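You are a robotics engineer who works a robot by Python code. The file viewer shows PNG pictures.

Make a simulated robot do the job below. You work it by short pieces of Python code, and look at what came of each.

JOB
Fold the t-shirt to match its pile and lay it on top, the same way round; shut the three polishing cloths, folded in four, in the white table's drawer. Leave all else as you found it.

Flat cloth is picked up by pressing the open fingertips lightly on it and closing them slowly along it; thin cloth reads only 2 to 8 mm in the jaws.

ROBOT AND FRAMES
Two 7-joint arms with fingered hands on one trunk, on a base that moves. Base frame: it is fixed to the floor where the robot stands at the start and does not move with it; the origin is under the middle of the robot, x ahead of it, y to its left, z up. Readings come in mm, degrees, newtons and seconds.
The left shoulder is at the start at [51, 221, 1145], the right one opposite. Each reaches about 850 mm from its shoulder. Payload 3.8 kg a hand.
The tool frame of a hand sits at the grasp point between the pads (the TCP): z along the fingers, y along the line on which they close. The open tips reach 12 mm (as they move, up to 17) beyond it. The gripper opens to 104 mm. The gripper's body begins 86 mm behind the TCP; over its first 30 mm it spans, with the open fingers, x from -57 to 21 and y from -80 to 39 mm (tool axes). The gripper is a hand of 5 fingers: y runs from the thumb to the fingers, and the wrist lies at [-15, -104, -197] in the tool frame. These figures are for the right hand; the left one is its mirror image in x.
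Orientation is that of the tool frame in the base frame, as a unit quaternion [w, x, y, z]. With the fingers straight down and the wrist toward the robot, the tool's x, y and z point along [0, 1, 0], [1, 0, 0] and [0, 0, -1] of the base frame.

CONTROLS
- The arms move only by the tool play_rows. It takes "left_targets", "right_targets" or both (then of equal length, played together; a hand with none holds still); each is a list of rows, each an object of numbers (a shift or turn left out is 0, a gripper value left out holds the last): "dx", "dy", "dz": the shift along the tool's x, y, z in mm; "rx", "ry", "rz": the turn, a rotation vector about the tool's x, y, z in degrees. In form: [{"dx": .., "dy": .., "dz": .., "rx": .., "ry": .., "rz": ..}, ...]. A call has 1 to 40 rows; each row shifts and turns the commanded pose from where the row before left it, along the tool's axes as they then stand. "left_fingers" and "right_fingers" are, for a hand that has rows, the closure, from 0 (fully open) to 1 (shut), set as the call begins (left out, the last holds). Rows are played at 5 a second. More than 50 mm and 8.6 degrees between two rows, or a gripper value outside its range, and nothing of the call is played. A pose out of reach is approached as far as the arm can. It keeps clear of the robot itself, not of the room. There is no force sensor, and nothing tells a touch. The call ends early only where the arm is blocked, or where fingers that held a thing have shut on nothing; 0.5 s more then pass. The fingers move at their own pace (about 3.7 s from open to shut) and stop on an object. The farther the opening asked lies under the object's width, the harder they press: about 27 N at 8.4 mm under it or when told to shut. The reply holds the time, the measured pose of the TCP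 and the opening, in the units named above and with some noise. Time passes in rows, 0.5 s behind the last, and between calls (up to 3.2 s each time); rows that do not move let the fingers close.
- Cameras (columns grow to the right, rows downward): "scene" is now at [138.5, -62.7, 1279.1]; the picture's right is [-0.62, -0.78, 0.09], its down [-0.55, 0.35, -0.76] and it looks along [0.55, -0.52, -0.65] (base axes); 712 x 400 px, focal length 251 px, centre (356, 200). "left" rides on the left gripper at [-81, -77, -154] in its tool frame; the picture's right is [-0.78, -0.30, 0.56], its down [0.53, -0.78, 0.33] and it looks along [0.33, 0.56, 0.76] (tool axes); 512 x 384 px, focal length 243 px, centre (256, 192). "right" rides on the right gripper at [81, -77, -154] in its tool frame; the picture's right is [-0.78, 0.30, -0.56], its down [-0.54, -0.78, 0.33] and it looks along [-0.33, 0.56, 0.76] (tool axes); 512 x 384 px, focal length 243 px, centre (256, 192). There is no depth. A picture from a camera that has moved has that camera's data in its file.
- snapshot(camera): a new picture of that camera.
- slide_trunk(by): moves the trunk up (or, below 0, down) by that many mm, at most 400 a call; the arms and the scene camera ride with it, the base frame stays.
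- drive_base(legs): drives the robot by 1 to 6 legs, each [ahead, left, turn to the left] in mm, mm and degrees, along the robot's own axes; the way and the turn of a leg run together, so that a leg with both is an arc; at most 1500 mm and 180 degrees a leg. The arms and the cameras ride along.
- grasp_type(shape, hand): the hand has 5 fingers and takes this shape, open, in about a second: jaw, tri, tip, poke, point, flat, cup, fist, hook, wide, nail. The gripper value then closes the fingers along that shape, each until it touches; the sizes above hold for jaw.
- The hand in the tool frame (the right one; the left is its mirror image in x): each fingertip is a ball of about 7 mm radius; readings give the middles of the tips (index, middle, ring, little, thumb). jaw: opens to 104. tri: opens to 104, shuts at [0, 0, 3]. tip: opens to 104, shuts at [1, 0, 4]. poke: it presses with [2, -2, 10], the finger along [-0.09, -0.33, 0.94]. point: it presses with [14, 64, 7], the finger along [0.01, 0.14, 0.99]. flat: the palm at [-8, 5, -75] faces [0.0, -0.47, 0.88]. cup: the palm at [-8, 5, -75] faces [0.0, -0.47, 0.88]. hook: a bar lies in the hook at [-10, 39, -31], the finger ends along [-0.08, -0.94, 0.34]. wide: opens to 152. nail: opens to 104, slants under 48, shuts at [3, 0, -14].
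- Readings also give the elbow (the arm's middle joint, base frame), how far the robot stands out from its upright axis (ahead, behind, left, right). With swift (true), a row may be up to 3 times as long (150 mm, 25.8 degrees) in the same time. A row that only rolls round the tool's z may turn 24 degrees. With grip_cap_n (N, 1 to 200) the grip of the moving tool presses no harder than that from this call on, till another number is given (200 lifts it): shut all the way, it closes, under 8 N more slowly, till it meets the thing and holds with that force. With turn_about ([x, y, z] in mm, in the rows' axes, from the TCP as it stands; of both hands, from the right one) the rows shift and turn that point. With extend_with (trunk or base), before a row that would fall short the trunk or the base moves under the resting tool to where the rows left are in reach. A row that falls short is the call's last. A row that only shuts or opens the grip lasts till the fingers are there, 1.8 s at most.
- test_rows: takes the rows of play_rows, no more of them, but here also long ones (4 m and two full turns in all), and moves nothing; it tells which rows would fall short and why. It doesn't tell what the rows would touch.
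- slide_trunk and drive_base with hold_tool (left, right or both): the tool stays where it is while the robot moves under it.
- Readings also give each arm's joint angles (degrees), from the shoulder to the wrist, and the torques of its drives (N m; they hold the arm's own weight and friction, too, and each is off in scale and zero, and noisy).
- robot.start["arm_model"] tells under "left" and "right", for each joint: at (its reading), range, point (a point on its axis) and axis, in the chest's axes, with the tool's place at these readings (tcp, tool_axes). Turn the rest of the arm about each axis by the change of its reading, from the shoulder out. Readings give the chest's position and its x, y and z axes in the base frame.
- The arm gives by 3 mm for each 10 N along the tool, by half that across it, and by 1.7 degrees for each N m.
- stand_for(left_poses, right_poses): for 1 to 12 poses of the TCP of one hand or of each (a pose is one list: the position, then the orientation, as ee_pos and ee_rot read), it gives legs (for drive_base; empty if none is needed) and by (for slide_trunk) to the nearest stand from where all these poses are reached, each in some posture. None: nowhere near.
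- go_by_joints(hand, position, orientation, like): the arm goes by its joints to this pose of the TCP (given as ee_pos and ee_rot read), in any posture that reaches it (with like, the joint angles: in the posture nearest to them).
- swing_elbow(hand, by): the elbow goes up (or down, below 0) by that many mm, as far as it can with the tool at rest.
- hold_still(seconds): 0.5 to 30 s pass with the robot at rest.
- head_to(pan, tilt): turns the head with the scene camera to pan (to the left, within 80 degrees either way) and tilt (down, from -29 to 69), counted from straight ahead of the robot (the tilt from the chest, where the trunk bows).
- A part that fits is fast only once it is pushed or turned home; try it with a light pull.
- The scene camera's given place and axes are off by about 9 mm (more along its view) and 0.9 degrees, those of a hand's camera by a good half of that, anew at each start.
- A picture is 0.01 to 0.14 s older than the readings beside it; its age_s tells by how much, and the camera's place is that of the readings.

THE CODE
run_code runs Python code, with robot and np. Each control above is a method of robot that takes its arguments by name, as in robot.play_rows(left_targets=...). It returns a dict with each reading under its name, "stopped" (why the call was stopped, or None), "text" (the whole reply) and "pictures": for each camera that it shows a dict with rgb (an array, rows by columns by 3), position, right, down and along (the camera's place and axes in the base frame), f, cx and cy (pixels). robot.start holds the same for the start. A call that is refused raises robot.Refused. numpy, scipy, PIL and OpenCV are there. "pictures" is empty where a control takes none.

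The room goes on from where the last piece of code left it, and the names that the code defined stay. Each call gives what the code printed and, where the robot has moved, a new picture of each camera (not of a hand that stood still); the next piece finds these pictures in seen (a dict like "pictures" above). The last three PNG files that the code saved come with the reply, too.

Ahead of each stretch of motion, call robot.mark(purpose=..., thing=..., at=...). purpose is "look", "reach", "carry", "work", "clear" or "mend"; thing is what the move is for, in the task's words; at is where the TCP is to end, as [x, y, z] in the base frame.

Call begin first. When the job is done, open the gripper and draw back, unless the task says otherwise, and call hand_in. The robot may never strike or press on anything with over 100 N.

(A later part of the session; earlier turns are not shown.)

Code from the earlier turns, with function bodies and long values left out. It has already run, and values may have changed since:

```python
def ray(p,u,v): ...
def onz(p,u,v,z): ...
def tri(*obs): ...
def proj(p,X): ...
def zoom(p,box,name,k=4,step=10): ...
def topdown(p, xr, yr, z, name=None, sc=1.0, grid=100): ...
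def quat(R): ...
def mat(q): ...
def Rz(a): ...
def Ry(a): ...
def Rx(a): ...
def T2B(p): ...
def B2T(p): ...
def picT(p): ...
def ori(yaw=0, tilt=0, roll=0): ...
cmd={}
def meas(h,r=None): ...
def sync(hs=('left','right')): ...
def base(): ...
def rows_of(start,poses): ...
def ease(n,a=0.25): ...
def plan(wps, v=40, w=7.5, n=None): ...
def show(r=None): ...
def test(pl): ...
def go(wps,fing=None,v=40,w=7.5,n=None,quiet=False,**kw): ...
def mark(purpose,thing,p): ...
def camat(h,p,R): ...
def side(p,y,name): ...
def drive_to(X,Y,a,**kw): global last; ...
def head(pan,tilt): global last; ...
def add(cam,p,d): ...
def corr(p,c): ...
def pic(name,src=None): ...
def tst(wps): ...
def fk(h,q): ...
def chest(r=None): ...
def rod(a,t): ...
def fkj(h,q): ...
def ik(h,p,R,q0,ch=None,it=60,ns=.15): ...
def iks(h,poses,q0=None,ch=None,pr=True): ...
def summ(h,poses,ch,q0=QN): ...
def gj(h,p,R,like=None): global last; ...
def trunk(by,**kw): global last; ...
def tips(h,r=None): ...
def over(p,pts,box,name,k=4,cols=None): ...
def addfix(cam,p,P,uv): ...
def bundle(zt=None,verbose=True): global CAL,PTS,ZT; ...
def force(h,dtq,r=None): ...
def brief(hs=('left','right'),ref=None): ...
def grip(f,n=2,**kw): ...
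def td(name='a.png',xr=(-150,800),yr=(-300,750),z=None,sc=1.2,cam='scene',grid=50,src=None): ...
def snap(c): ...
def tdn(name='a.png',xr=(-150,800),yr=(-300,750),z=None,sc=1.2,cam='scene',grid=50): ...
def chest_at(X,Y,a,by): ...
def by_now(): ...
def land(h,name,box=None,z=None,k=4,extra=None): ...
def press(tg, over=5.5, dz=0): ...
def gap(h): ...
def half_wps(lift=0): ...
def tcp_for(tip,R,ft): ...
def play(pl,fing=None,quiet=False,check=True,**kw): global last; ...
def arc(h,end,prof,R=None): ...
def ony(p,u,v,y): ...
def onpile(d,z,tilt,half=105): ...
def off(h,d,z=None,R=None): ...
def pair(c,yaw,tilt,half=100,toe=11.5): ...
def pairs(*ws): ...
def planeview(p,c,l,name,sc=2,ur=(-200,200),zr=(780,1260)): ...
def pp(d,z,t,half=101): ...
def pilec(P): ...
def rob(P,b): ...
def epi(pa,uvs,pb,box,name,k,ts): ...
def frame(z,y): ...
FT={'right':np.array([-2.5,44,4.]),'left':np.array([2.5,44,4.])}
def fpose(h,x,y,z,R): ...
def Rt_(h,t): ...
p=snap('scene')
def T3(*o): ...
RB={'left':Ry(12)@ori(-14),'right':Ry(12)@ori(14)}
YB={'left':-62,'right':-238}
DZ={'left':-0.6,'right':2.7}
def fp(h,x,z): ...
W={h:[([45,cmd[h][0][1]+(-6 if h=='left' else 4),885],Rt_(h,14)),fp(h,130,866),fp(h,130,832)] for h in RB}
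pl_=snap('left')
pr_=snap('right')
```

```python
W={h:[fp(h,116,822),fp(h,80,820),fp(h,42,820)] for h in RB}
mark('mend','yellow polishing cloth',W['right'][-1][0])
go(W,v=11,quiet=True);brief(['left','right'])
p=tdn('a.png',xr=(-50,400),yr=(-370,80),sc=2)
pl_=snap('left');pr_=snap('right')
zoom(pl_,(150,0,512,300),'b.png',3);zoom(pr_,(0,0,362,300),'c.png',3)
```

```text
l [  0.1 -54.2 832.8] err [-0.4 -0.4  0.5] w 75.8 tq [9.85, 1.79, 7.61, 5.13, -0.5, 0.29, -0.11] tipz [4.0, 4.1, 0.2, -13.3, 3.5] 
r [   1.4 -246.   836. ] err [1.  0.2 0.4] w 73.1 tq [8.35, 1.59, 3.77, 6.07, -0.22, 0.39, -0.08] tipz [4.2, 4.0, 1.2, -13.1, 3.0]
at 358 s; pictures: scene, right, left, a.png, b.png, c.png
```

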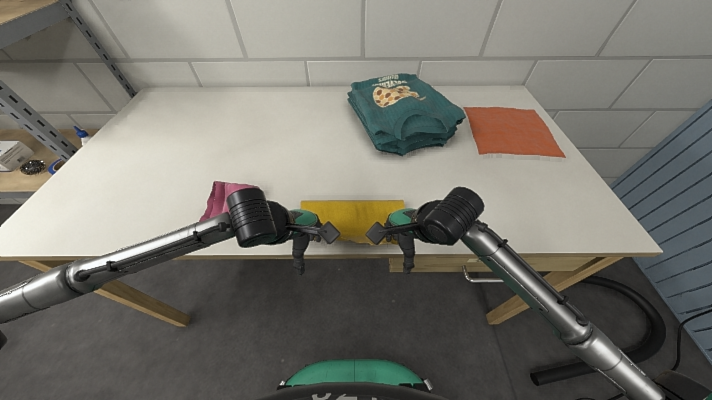

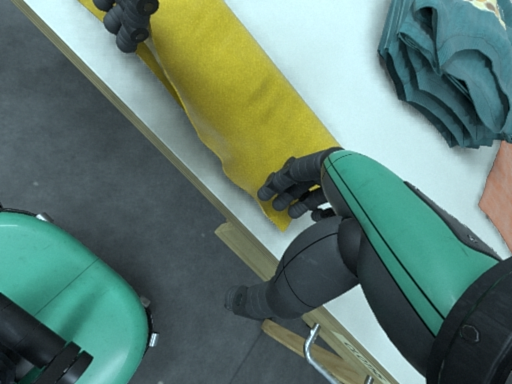

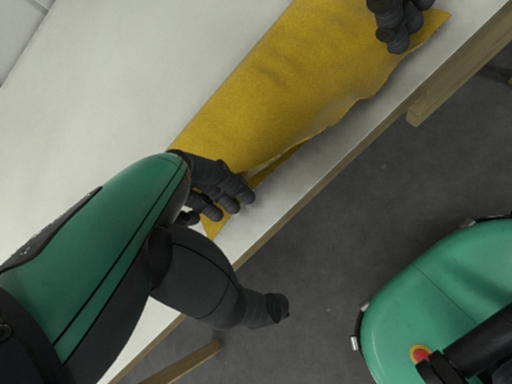

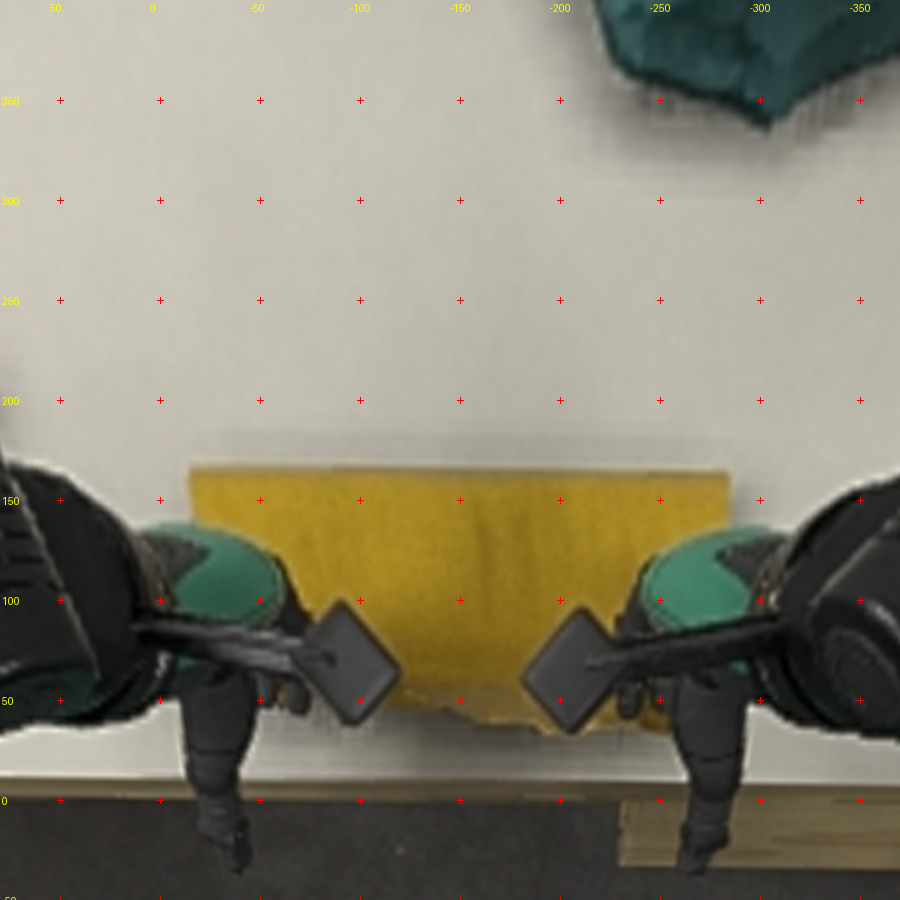

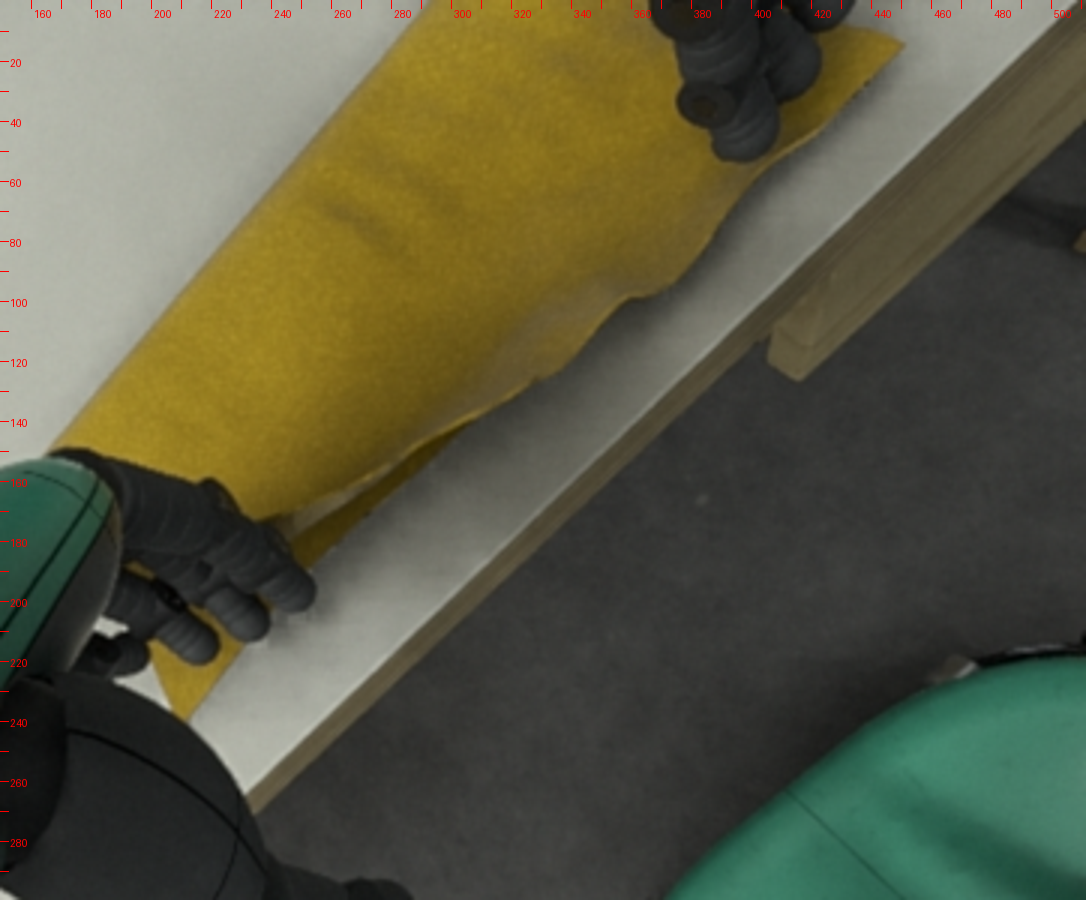

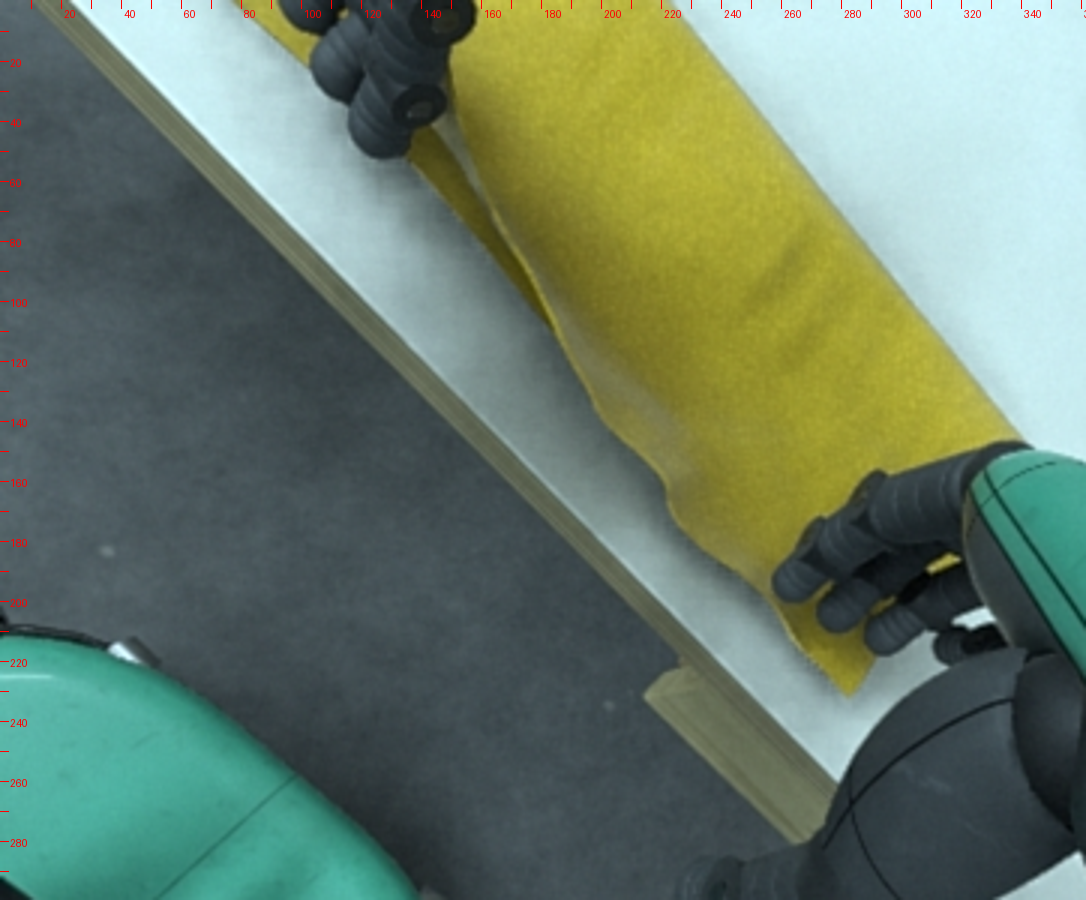

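```python
W={'left':[off('left',[-12,0,10]),([5,-50,895],ori(-22,0))],'right':[off('right',[-12,0,10]),([15,-275,898],ori(5,0))]}
mark('clear','yellow polishing cloth',[5,-50,895])
go(W,v=22,quiet=True);brief(['left','right'])
pl_=snap('left');pr_=snap('right')
zoom(pl_,(150,0,512,300),'b.png',3);zoom(pr_,(0,0,362,300),'c.png',3)
p=tdn('a.png',xr=(-50,400),yr=(-370,80),sc=2)
```

```text
l [  5.5 -50.6 895.8] err [ 0.5 -0.6  0.8] w 75.8 tq [9.47, 1.47, 6.91, 4.66, -0.5, 0.3, -0.11] tipz [4.0, 4.1, 0.2, -13.3, 3.5] 
r [  15.5 -275.1  899. ] err [ 0.5 -0.1  1. ] w 73.1 tq [7.69, 2.05, 3.4, 5.83, -0.51, 0.48, -0.08] tipz [4.2, 4.0, 1.2, -13.1, 3.0]
at 360 s; pictures: scene, right, left, b.png, c.png, a.png
```

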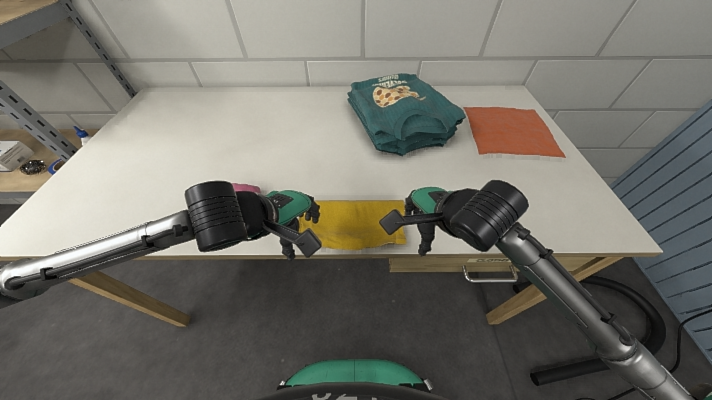

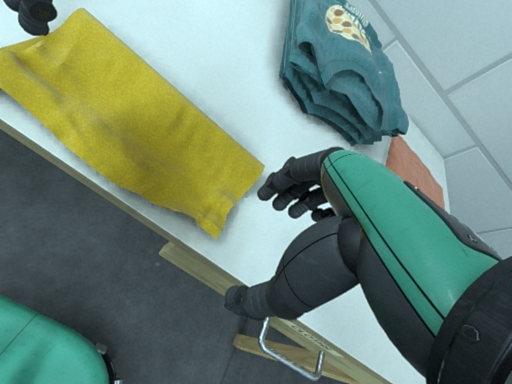

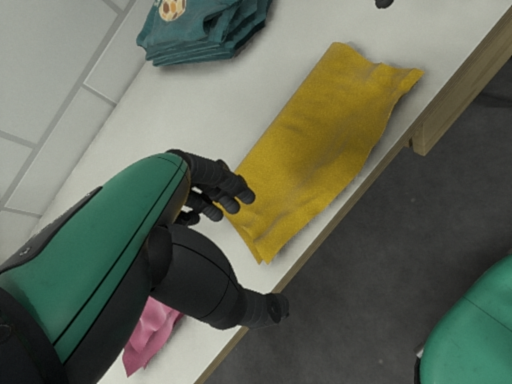

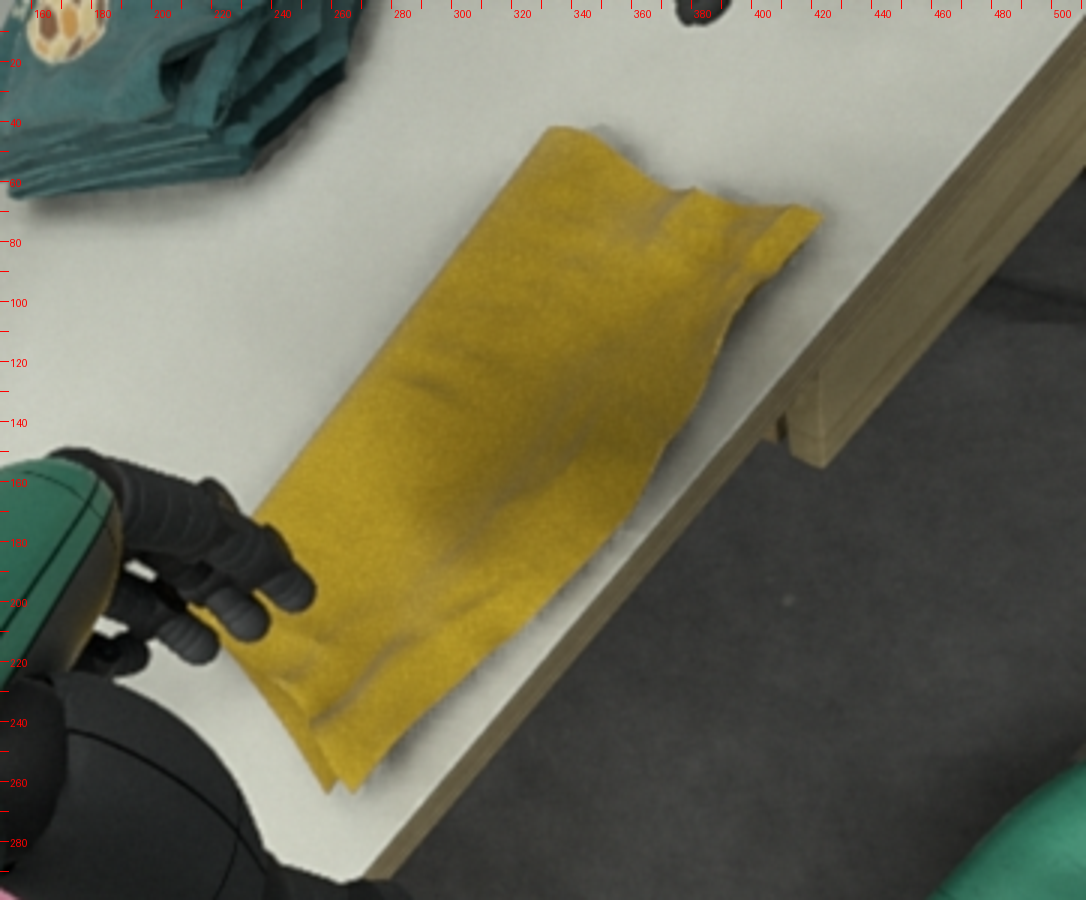

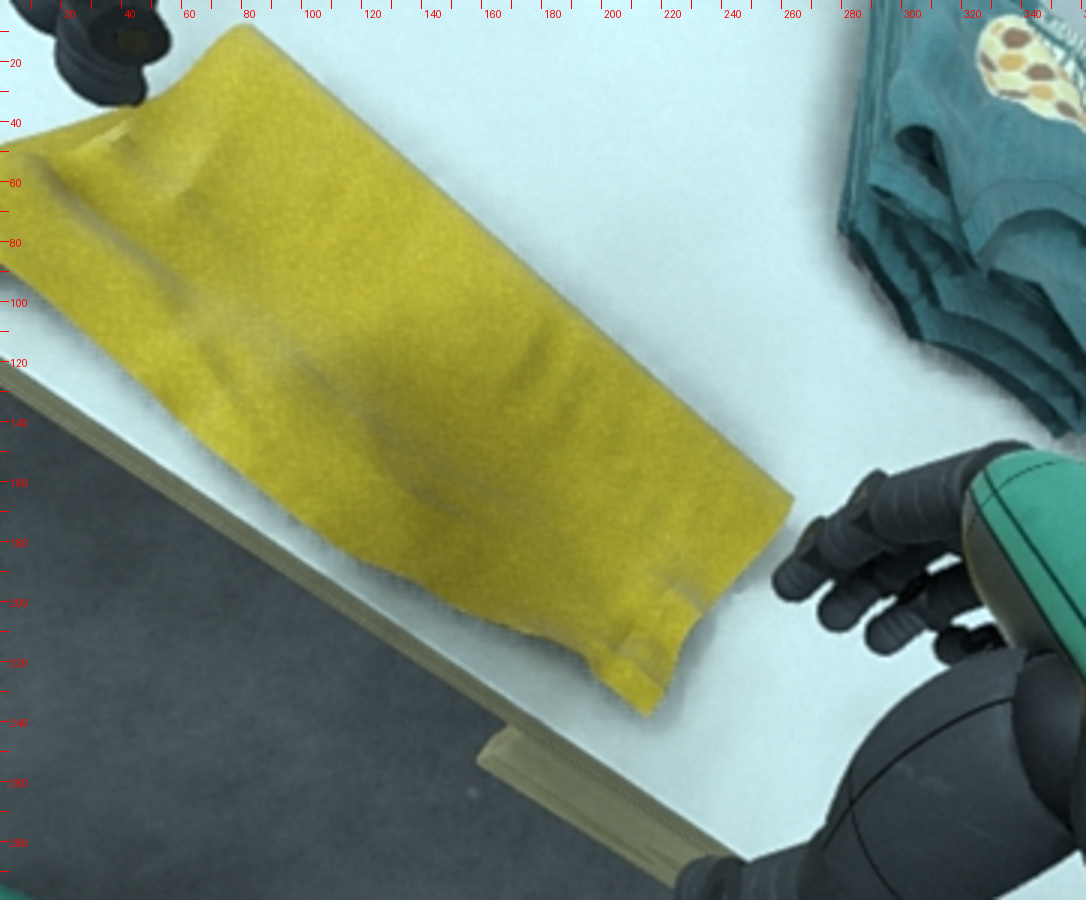

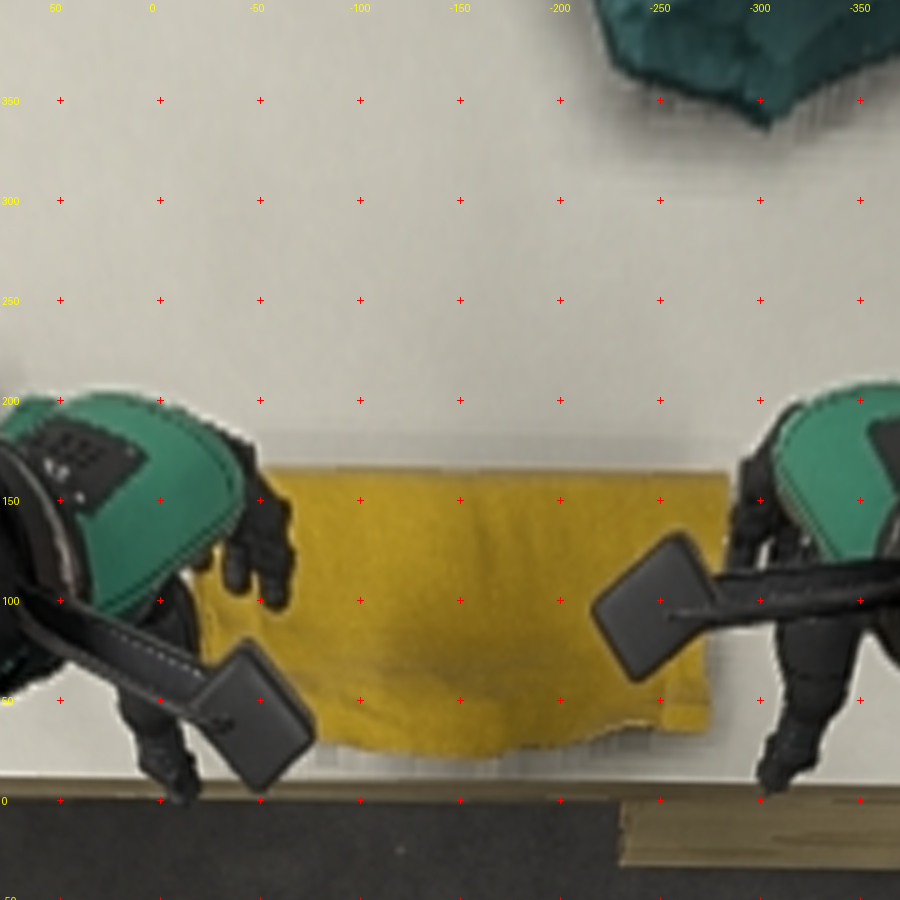

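```python
sync()
W={'left':[([60,-120,895],ori(-55,0)),([95,-225,880],ori(-86,0)),([95,-241,848],ori(-90,0))],
   'right':[([110,-385,915],ori(-2,2)),([175,-470,925],ori(-8,6)),([200,-500,925],ori(-10,8))]}
_=iks('right',[(np.array(p,float),R) for p,R in W['right']])
pl=plan(W,v=32);print(len(pl['left']))
mark('reach','yellow polishing cloth',[95,-241,810])
play(pl,fing={'left':0.66,'right':0.0})
p=tdn('a.png',xr=(-50,400),yr=(-370,80),sc=2)
land('left','b.png',z=ZT+6)
```

```text
r [ 110. -385.  915.] q [ 17.  49. -21. 123.  28. -77.  40.] err 0 margin 21 elb [-263. -579. 1029.] wr [  -2. -396. 1109.]
r [ 175. -470.  925.] q [ 23.  54. -21. 109.  33. -67.  38.] err 0 margin 35 elb [-249. -596. 1057.] wr [  50. -468. 1110.]
r [ 200. -500.  925.] q [ 27.  56. -24. 102.  34. -62.  38.] err 0 margin 42 elb [-240. -600. 1066.] wr [  68. -492. 1106.]
13
t 362.7 stopped None base [-360.  -141.2    0.1] chest [-372.2 -144.1 1219.7] bow 4.2 [-291.0, 165.0] out [630.0, 340.0, 360.0, 490.0]
left [  95.5 -241.   848.9] err [ 0.5 -0.   0.9] 0.3deg w 36.7 q [59.9, 15.4, -71.6, 78.0, 78.5, -59.5, -38.6] tq [14.81, -3.38, 8.4, 4.39, 0.33, 0.55, -0.08] elb [ -87.4  127.  1061.9]
right [ 200.2 -500.3  925. ] err [ 0.2 -0.3  0. ] 0.1deg w 97.2 q [21.1, 42.1, -8.9, 102.5, 26.9, -68.6, 26.1] tq [12.25, 6.96, 5.58, 5.54, -0.45, 0.74, -0.05] elb [-241.3 -557.1 1014.8]
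at 364 s; pictures: scene, right, left, a.png, b.png
```

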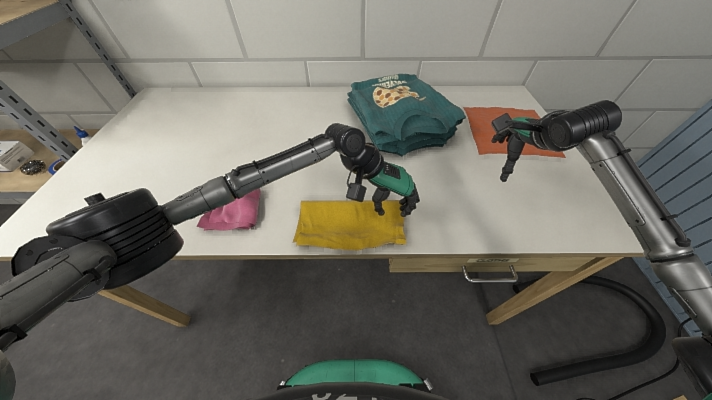

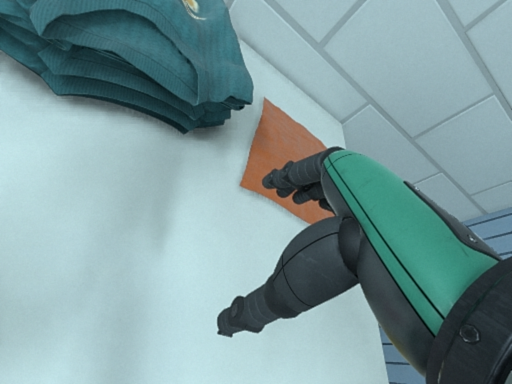

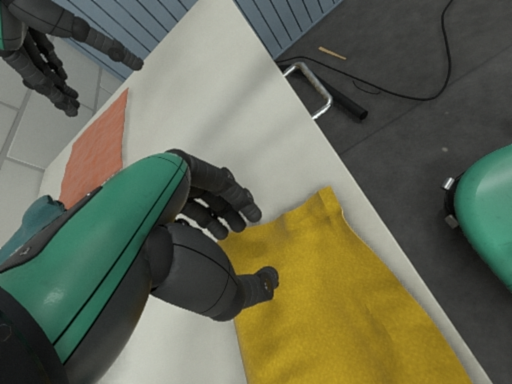

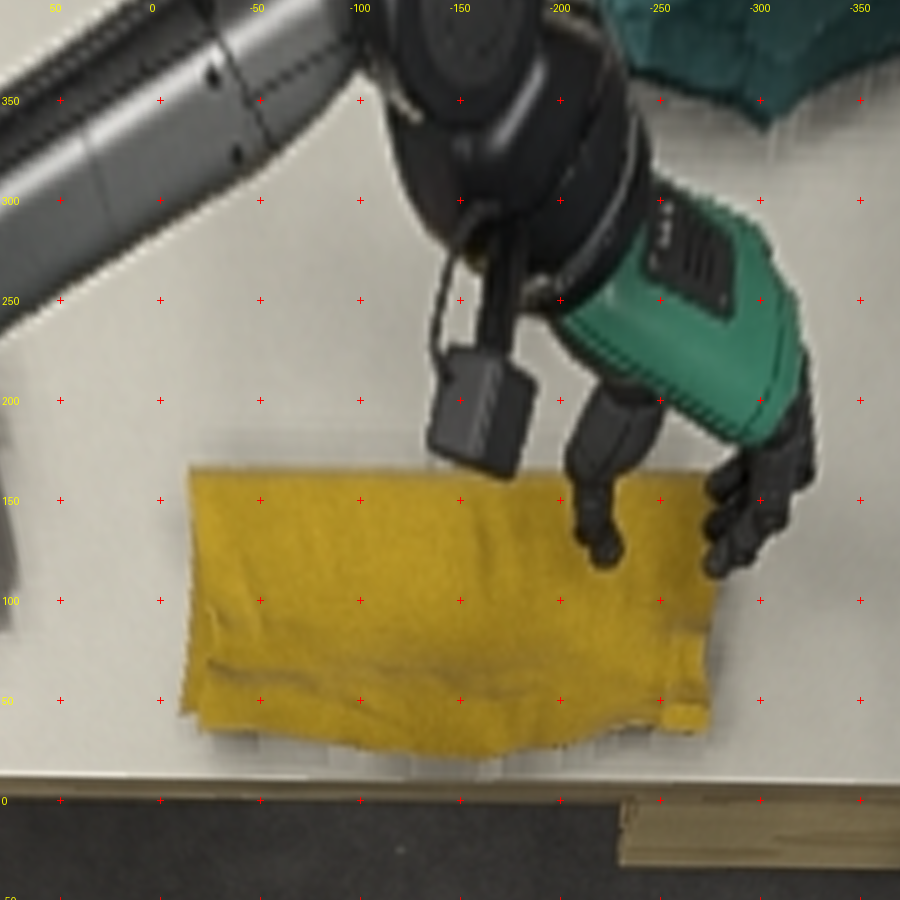

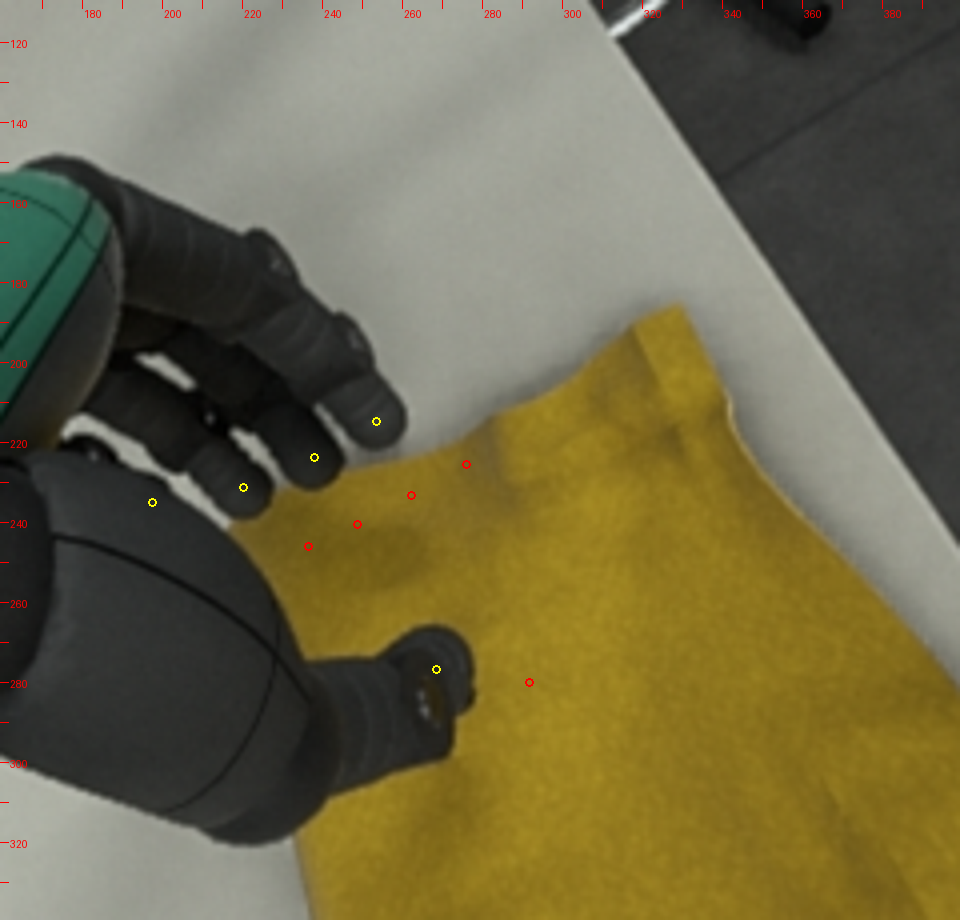

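```python
press({'left':(89,-239,ori(-90,0))},over=5,dz=1)
grip({'left':1.0},n=9,grip_cap_n=10)
print(gap('left'));brief(['left'])
mark('work','yellow polishing cloth',[91,-52,848])
go({'left':[([89,-232,832],ori(-90,3)),([90,-196,882],ori(-92,18)),([91,-135,902],ori(-95,35))]},v=20,quiet=True)
p=tdn('a.png',xr=(-50,400),yr=(-370,80),sc=2)
zoom(snap('left'),(160,110,460,384),'b.png',3)
```

```text
pressed by {'left': np.float64(5.5)} {'left': np.float64(813.0)}
([17.4, 18.4], 15.3)
l [  89.6 -240.5  813.2] err [ 0.6 -1.5  6.6] w 0.0 tq [10.24, -1.28, 3.48, 1.83, -0.5, -0.02, -0.14] tipz [3.9, 4.6, 0.8, -12.4, 3.2]
at 375 s; pictures: scene, left, a.png, b.png
```

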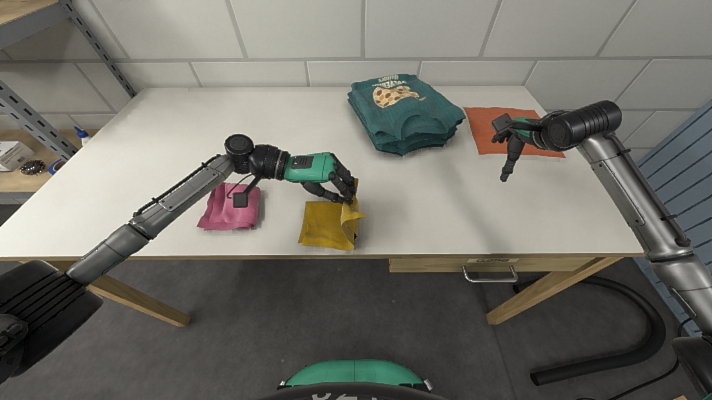

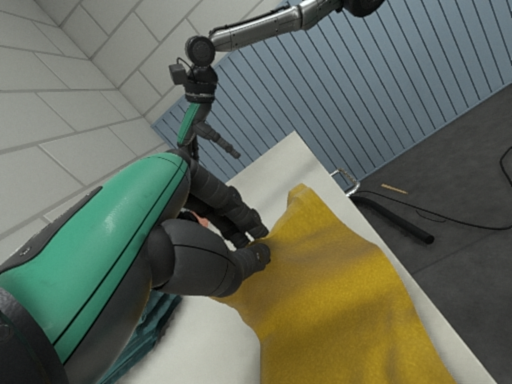

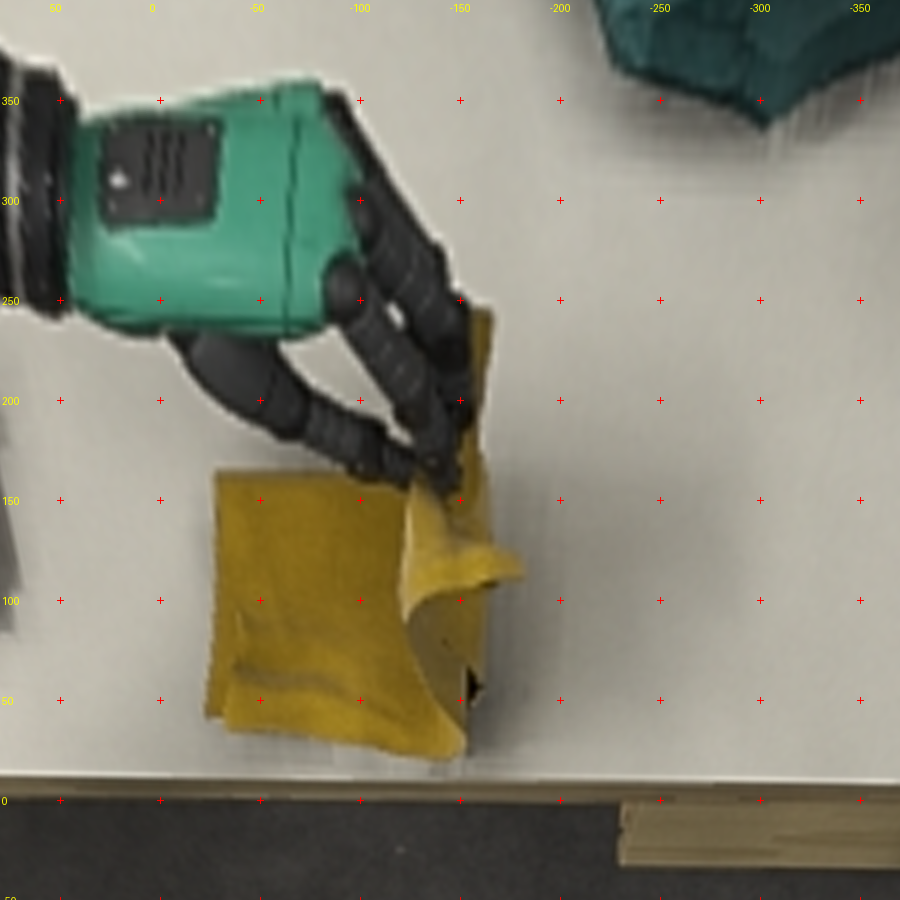

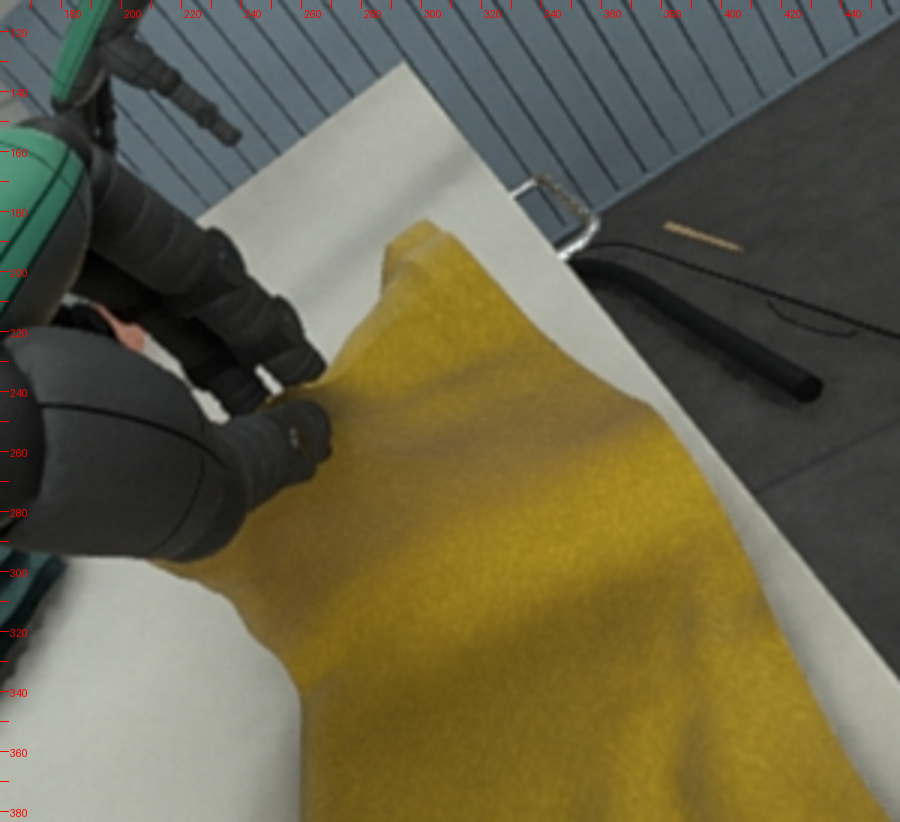

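```python
go({'left':[([92,-88,882],ori(-95,46)),([93,-60,846],ori(-94,54))]},v=18,quiet=True)
brief(['left'])
p=tdn('a.png',xr=(-50,300),yr=(-250,100),sc=2.5)
zoom(snap('left'),(160,110,460,384),'b.png',3)
```

```text
l [ 92.7 -59.7 845.1] err [-0.3  0.3 -0.9] w 0.0 tq [13.36, 2.26, 5.62, 5.6, 1.04, -0.26, -0.09] tipz [4.8, 4.0, 0.8, -12.4, 2.5]
at 380 s; pictures: scene, left, a.png, b.png
```

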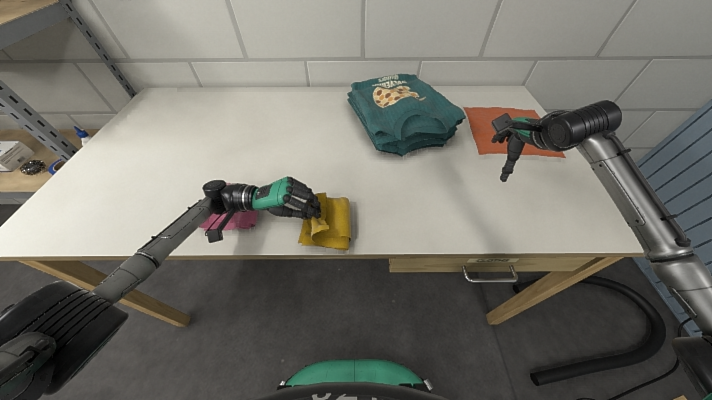

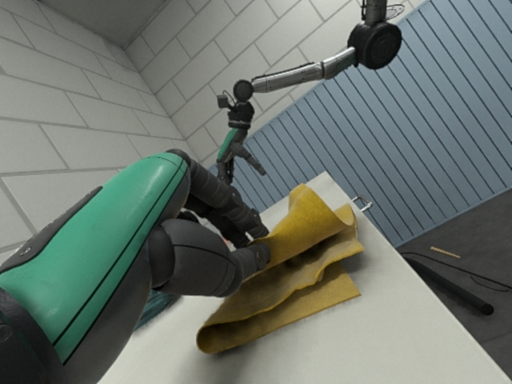

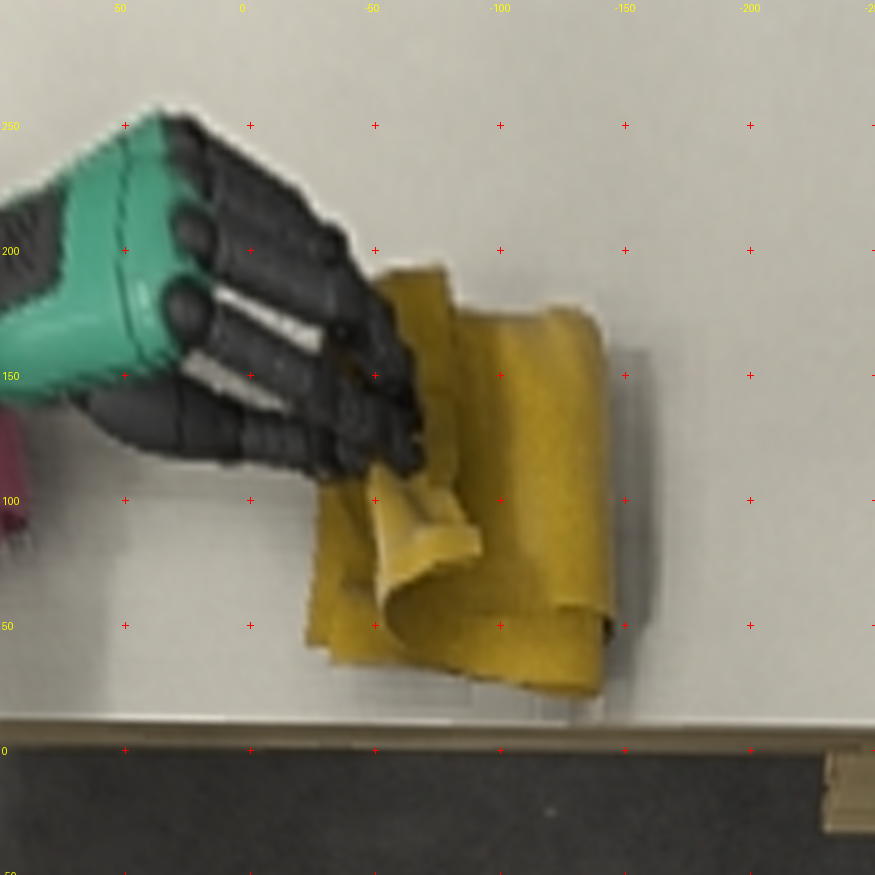

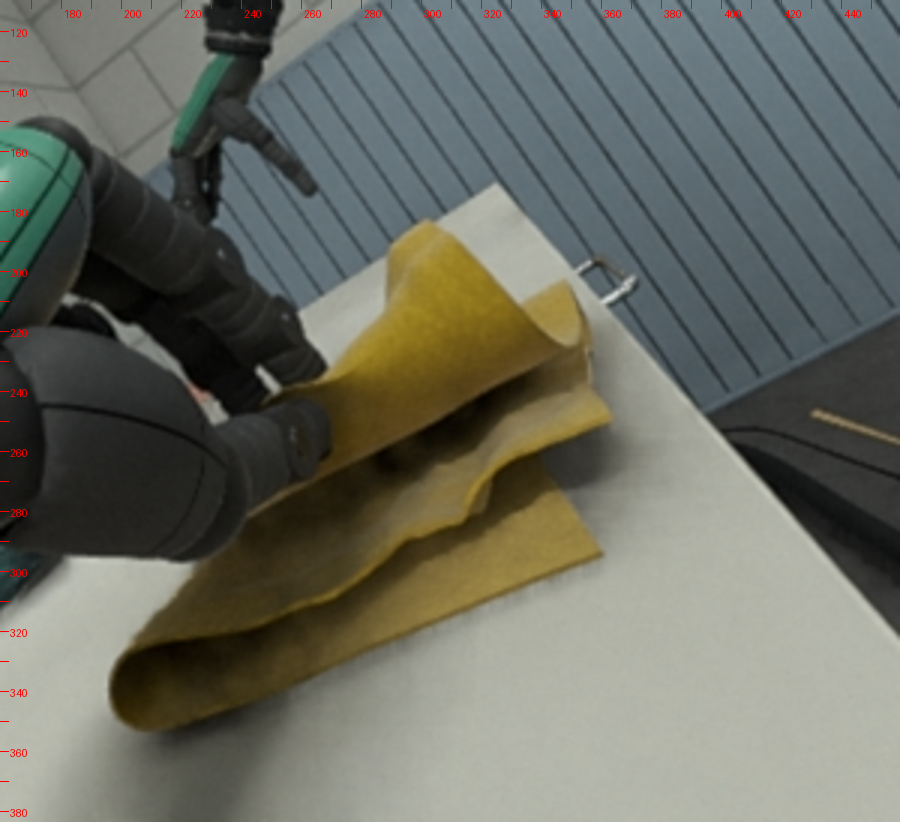

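```python
mark('clear','yellow polishing cloth',[93,8,878])
go({'left':[([93,-58,848],ori(-94,54))]},n=3,fing={'left':0.7},quiet=True)
go({'left':[([93,-26,853],ori(-93,48)),([93,8,878],ori(-92,38))]},v=16,quiet=True)
brief(['left'])
p=tdn('a.png',xr=(-50,300),yr=(-200,250),sc=2.2)
zoom(snap('left'),(160,110,460,384),'b.png',3)
```

```text
l [ 93.1   7.7 876.6] err [ 0.1 -0.3 -1.4] w 32.0 tq [13.04, 4.69, 7.33, 4.51, 1.21, -0.22, -0.09] tipz [4.0, 4.5, 1.9, -11.2, 2.9]
at 386 s; pictures: scene, left, a.png, b.png
```

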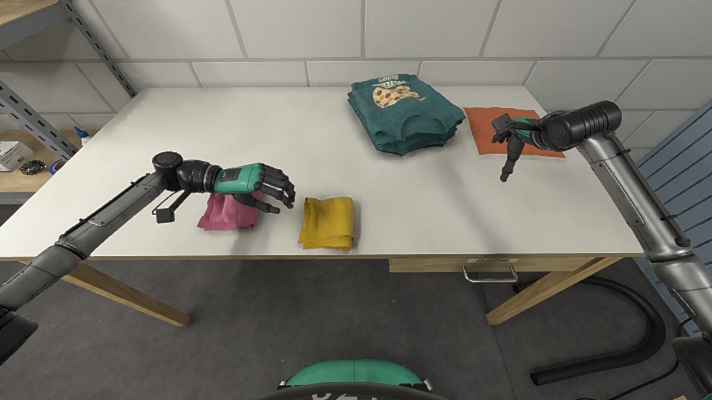

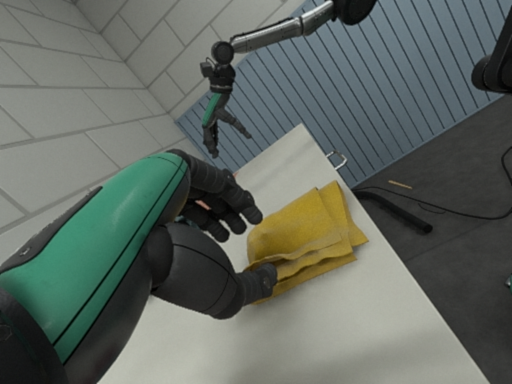

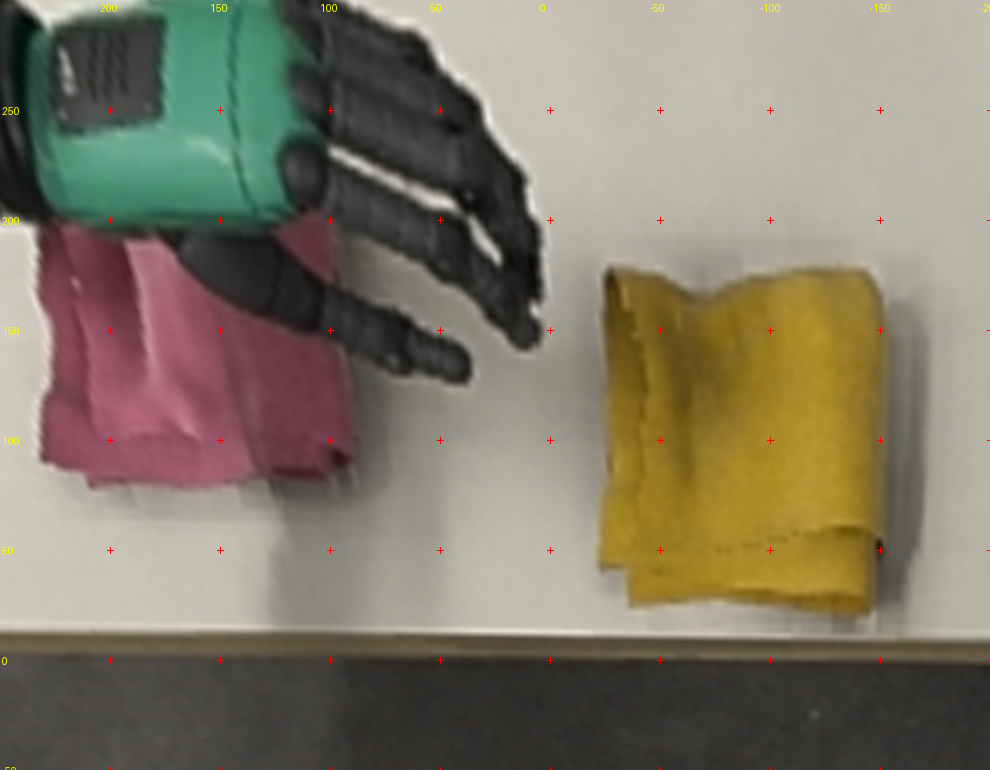

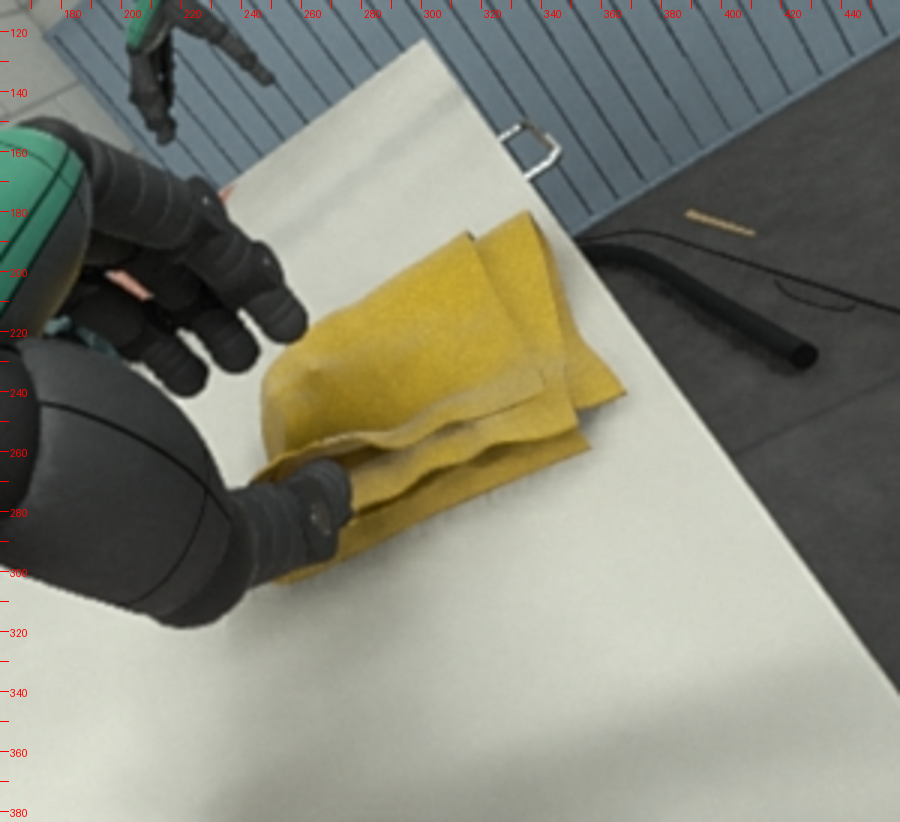

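```python
mark('reach','orange polishing cloth',[377,-682,815])
drive_to(-282,-228,0)
p=tdn('a.png',xr=(-50,700),yr=(-900,100),sc=1.1)
pr_=snap('right');topdown(pr_,(200,700),(-900,-400),ZT+3,'b.png',1.8,50)
```

```text
t 388.1 stopped None base [-287.8 -228.6   -0.4] chest [-295.1 -230.  1220. ] bow 4.2 [-291.0, 165.0] out [630.0, 360.0, 480.0, 490.0]
left [170.5 -79.1 876.9] err [0. 0. 0.] 0.0deg w 32.0 q [33.2, 43.9, -37.2, 74.5, 128.6, -76.4, -95.3] tq [11.78, 5.0, 7.94, 4.58, 1.11, -0.13, -0.13] elb [-124.7  179.3 1033.9]
right [ 276.9 -587.3  925. ] err [0. 0. 0.] 0.0deg w 97.2 q [21.0, 42.1, -9.0, 102.5, 26.8, -68.6, 26.1] tq [12.07, 7.12, 5.76, 5.7, -0.44, 0.75, -0.03] elb [-164.5 -644.  1015.1]
at 389 s; pictures: scene, right, left, a.png, b.png
```

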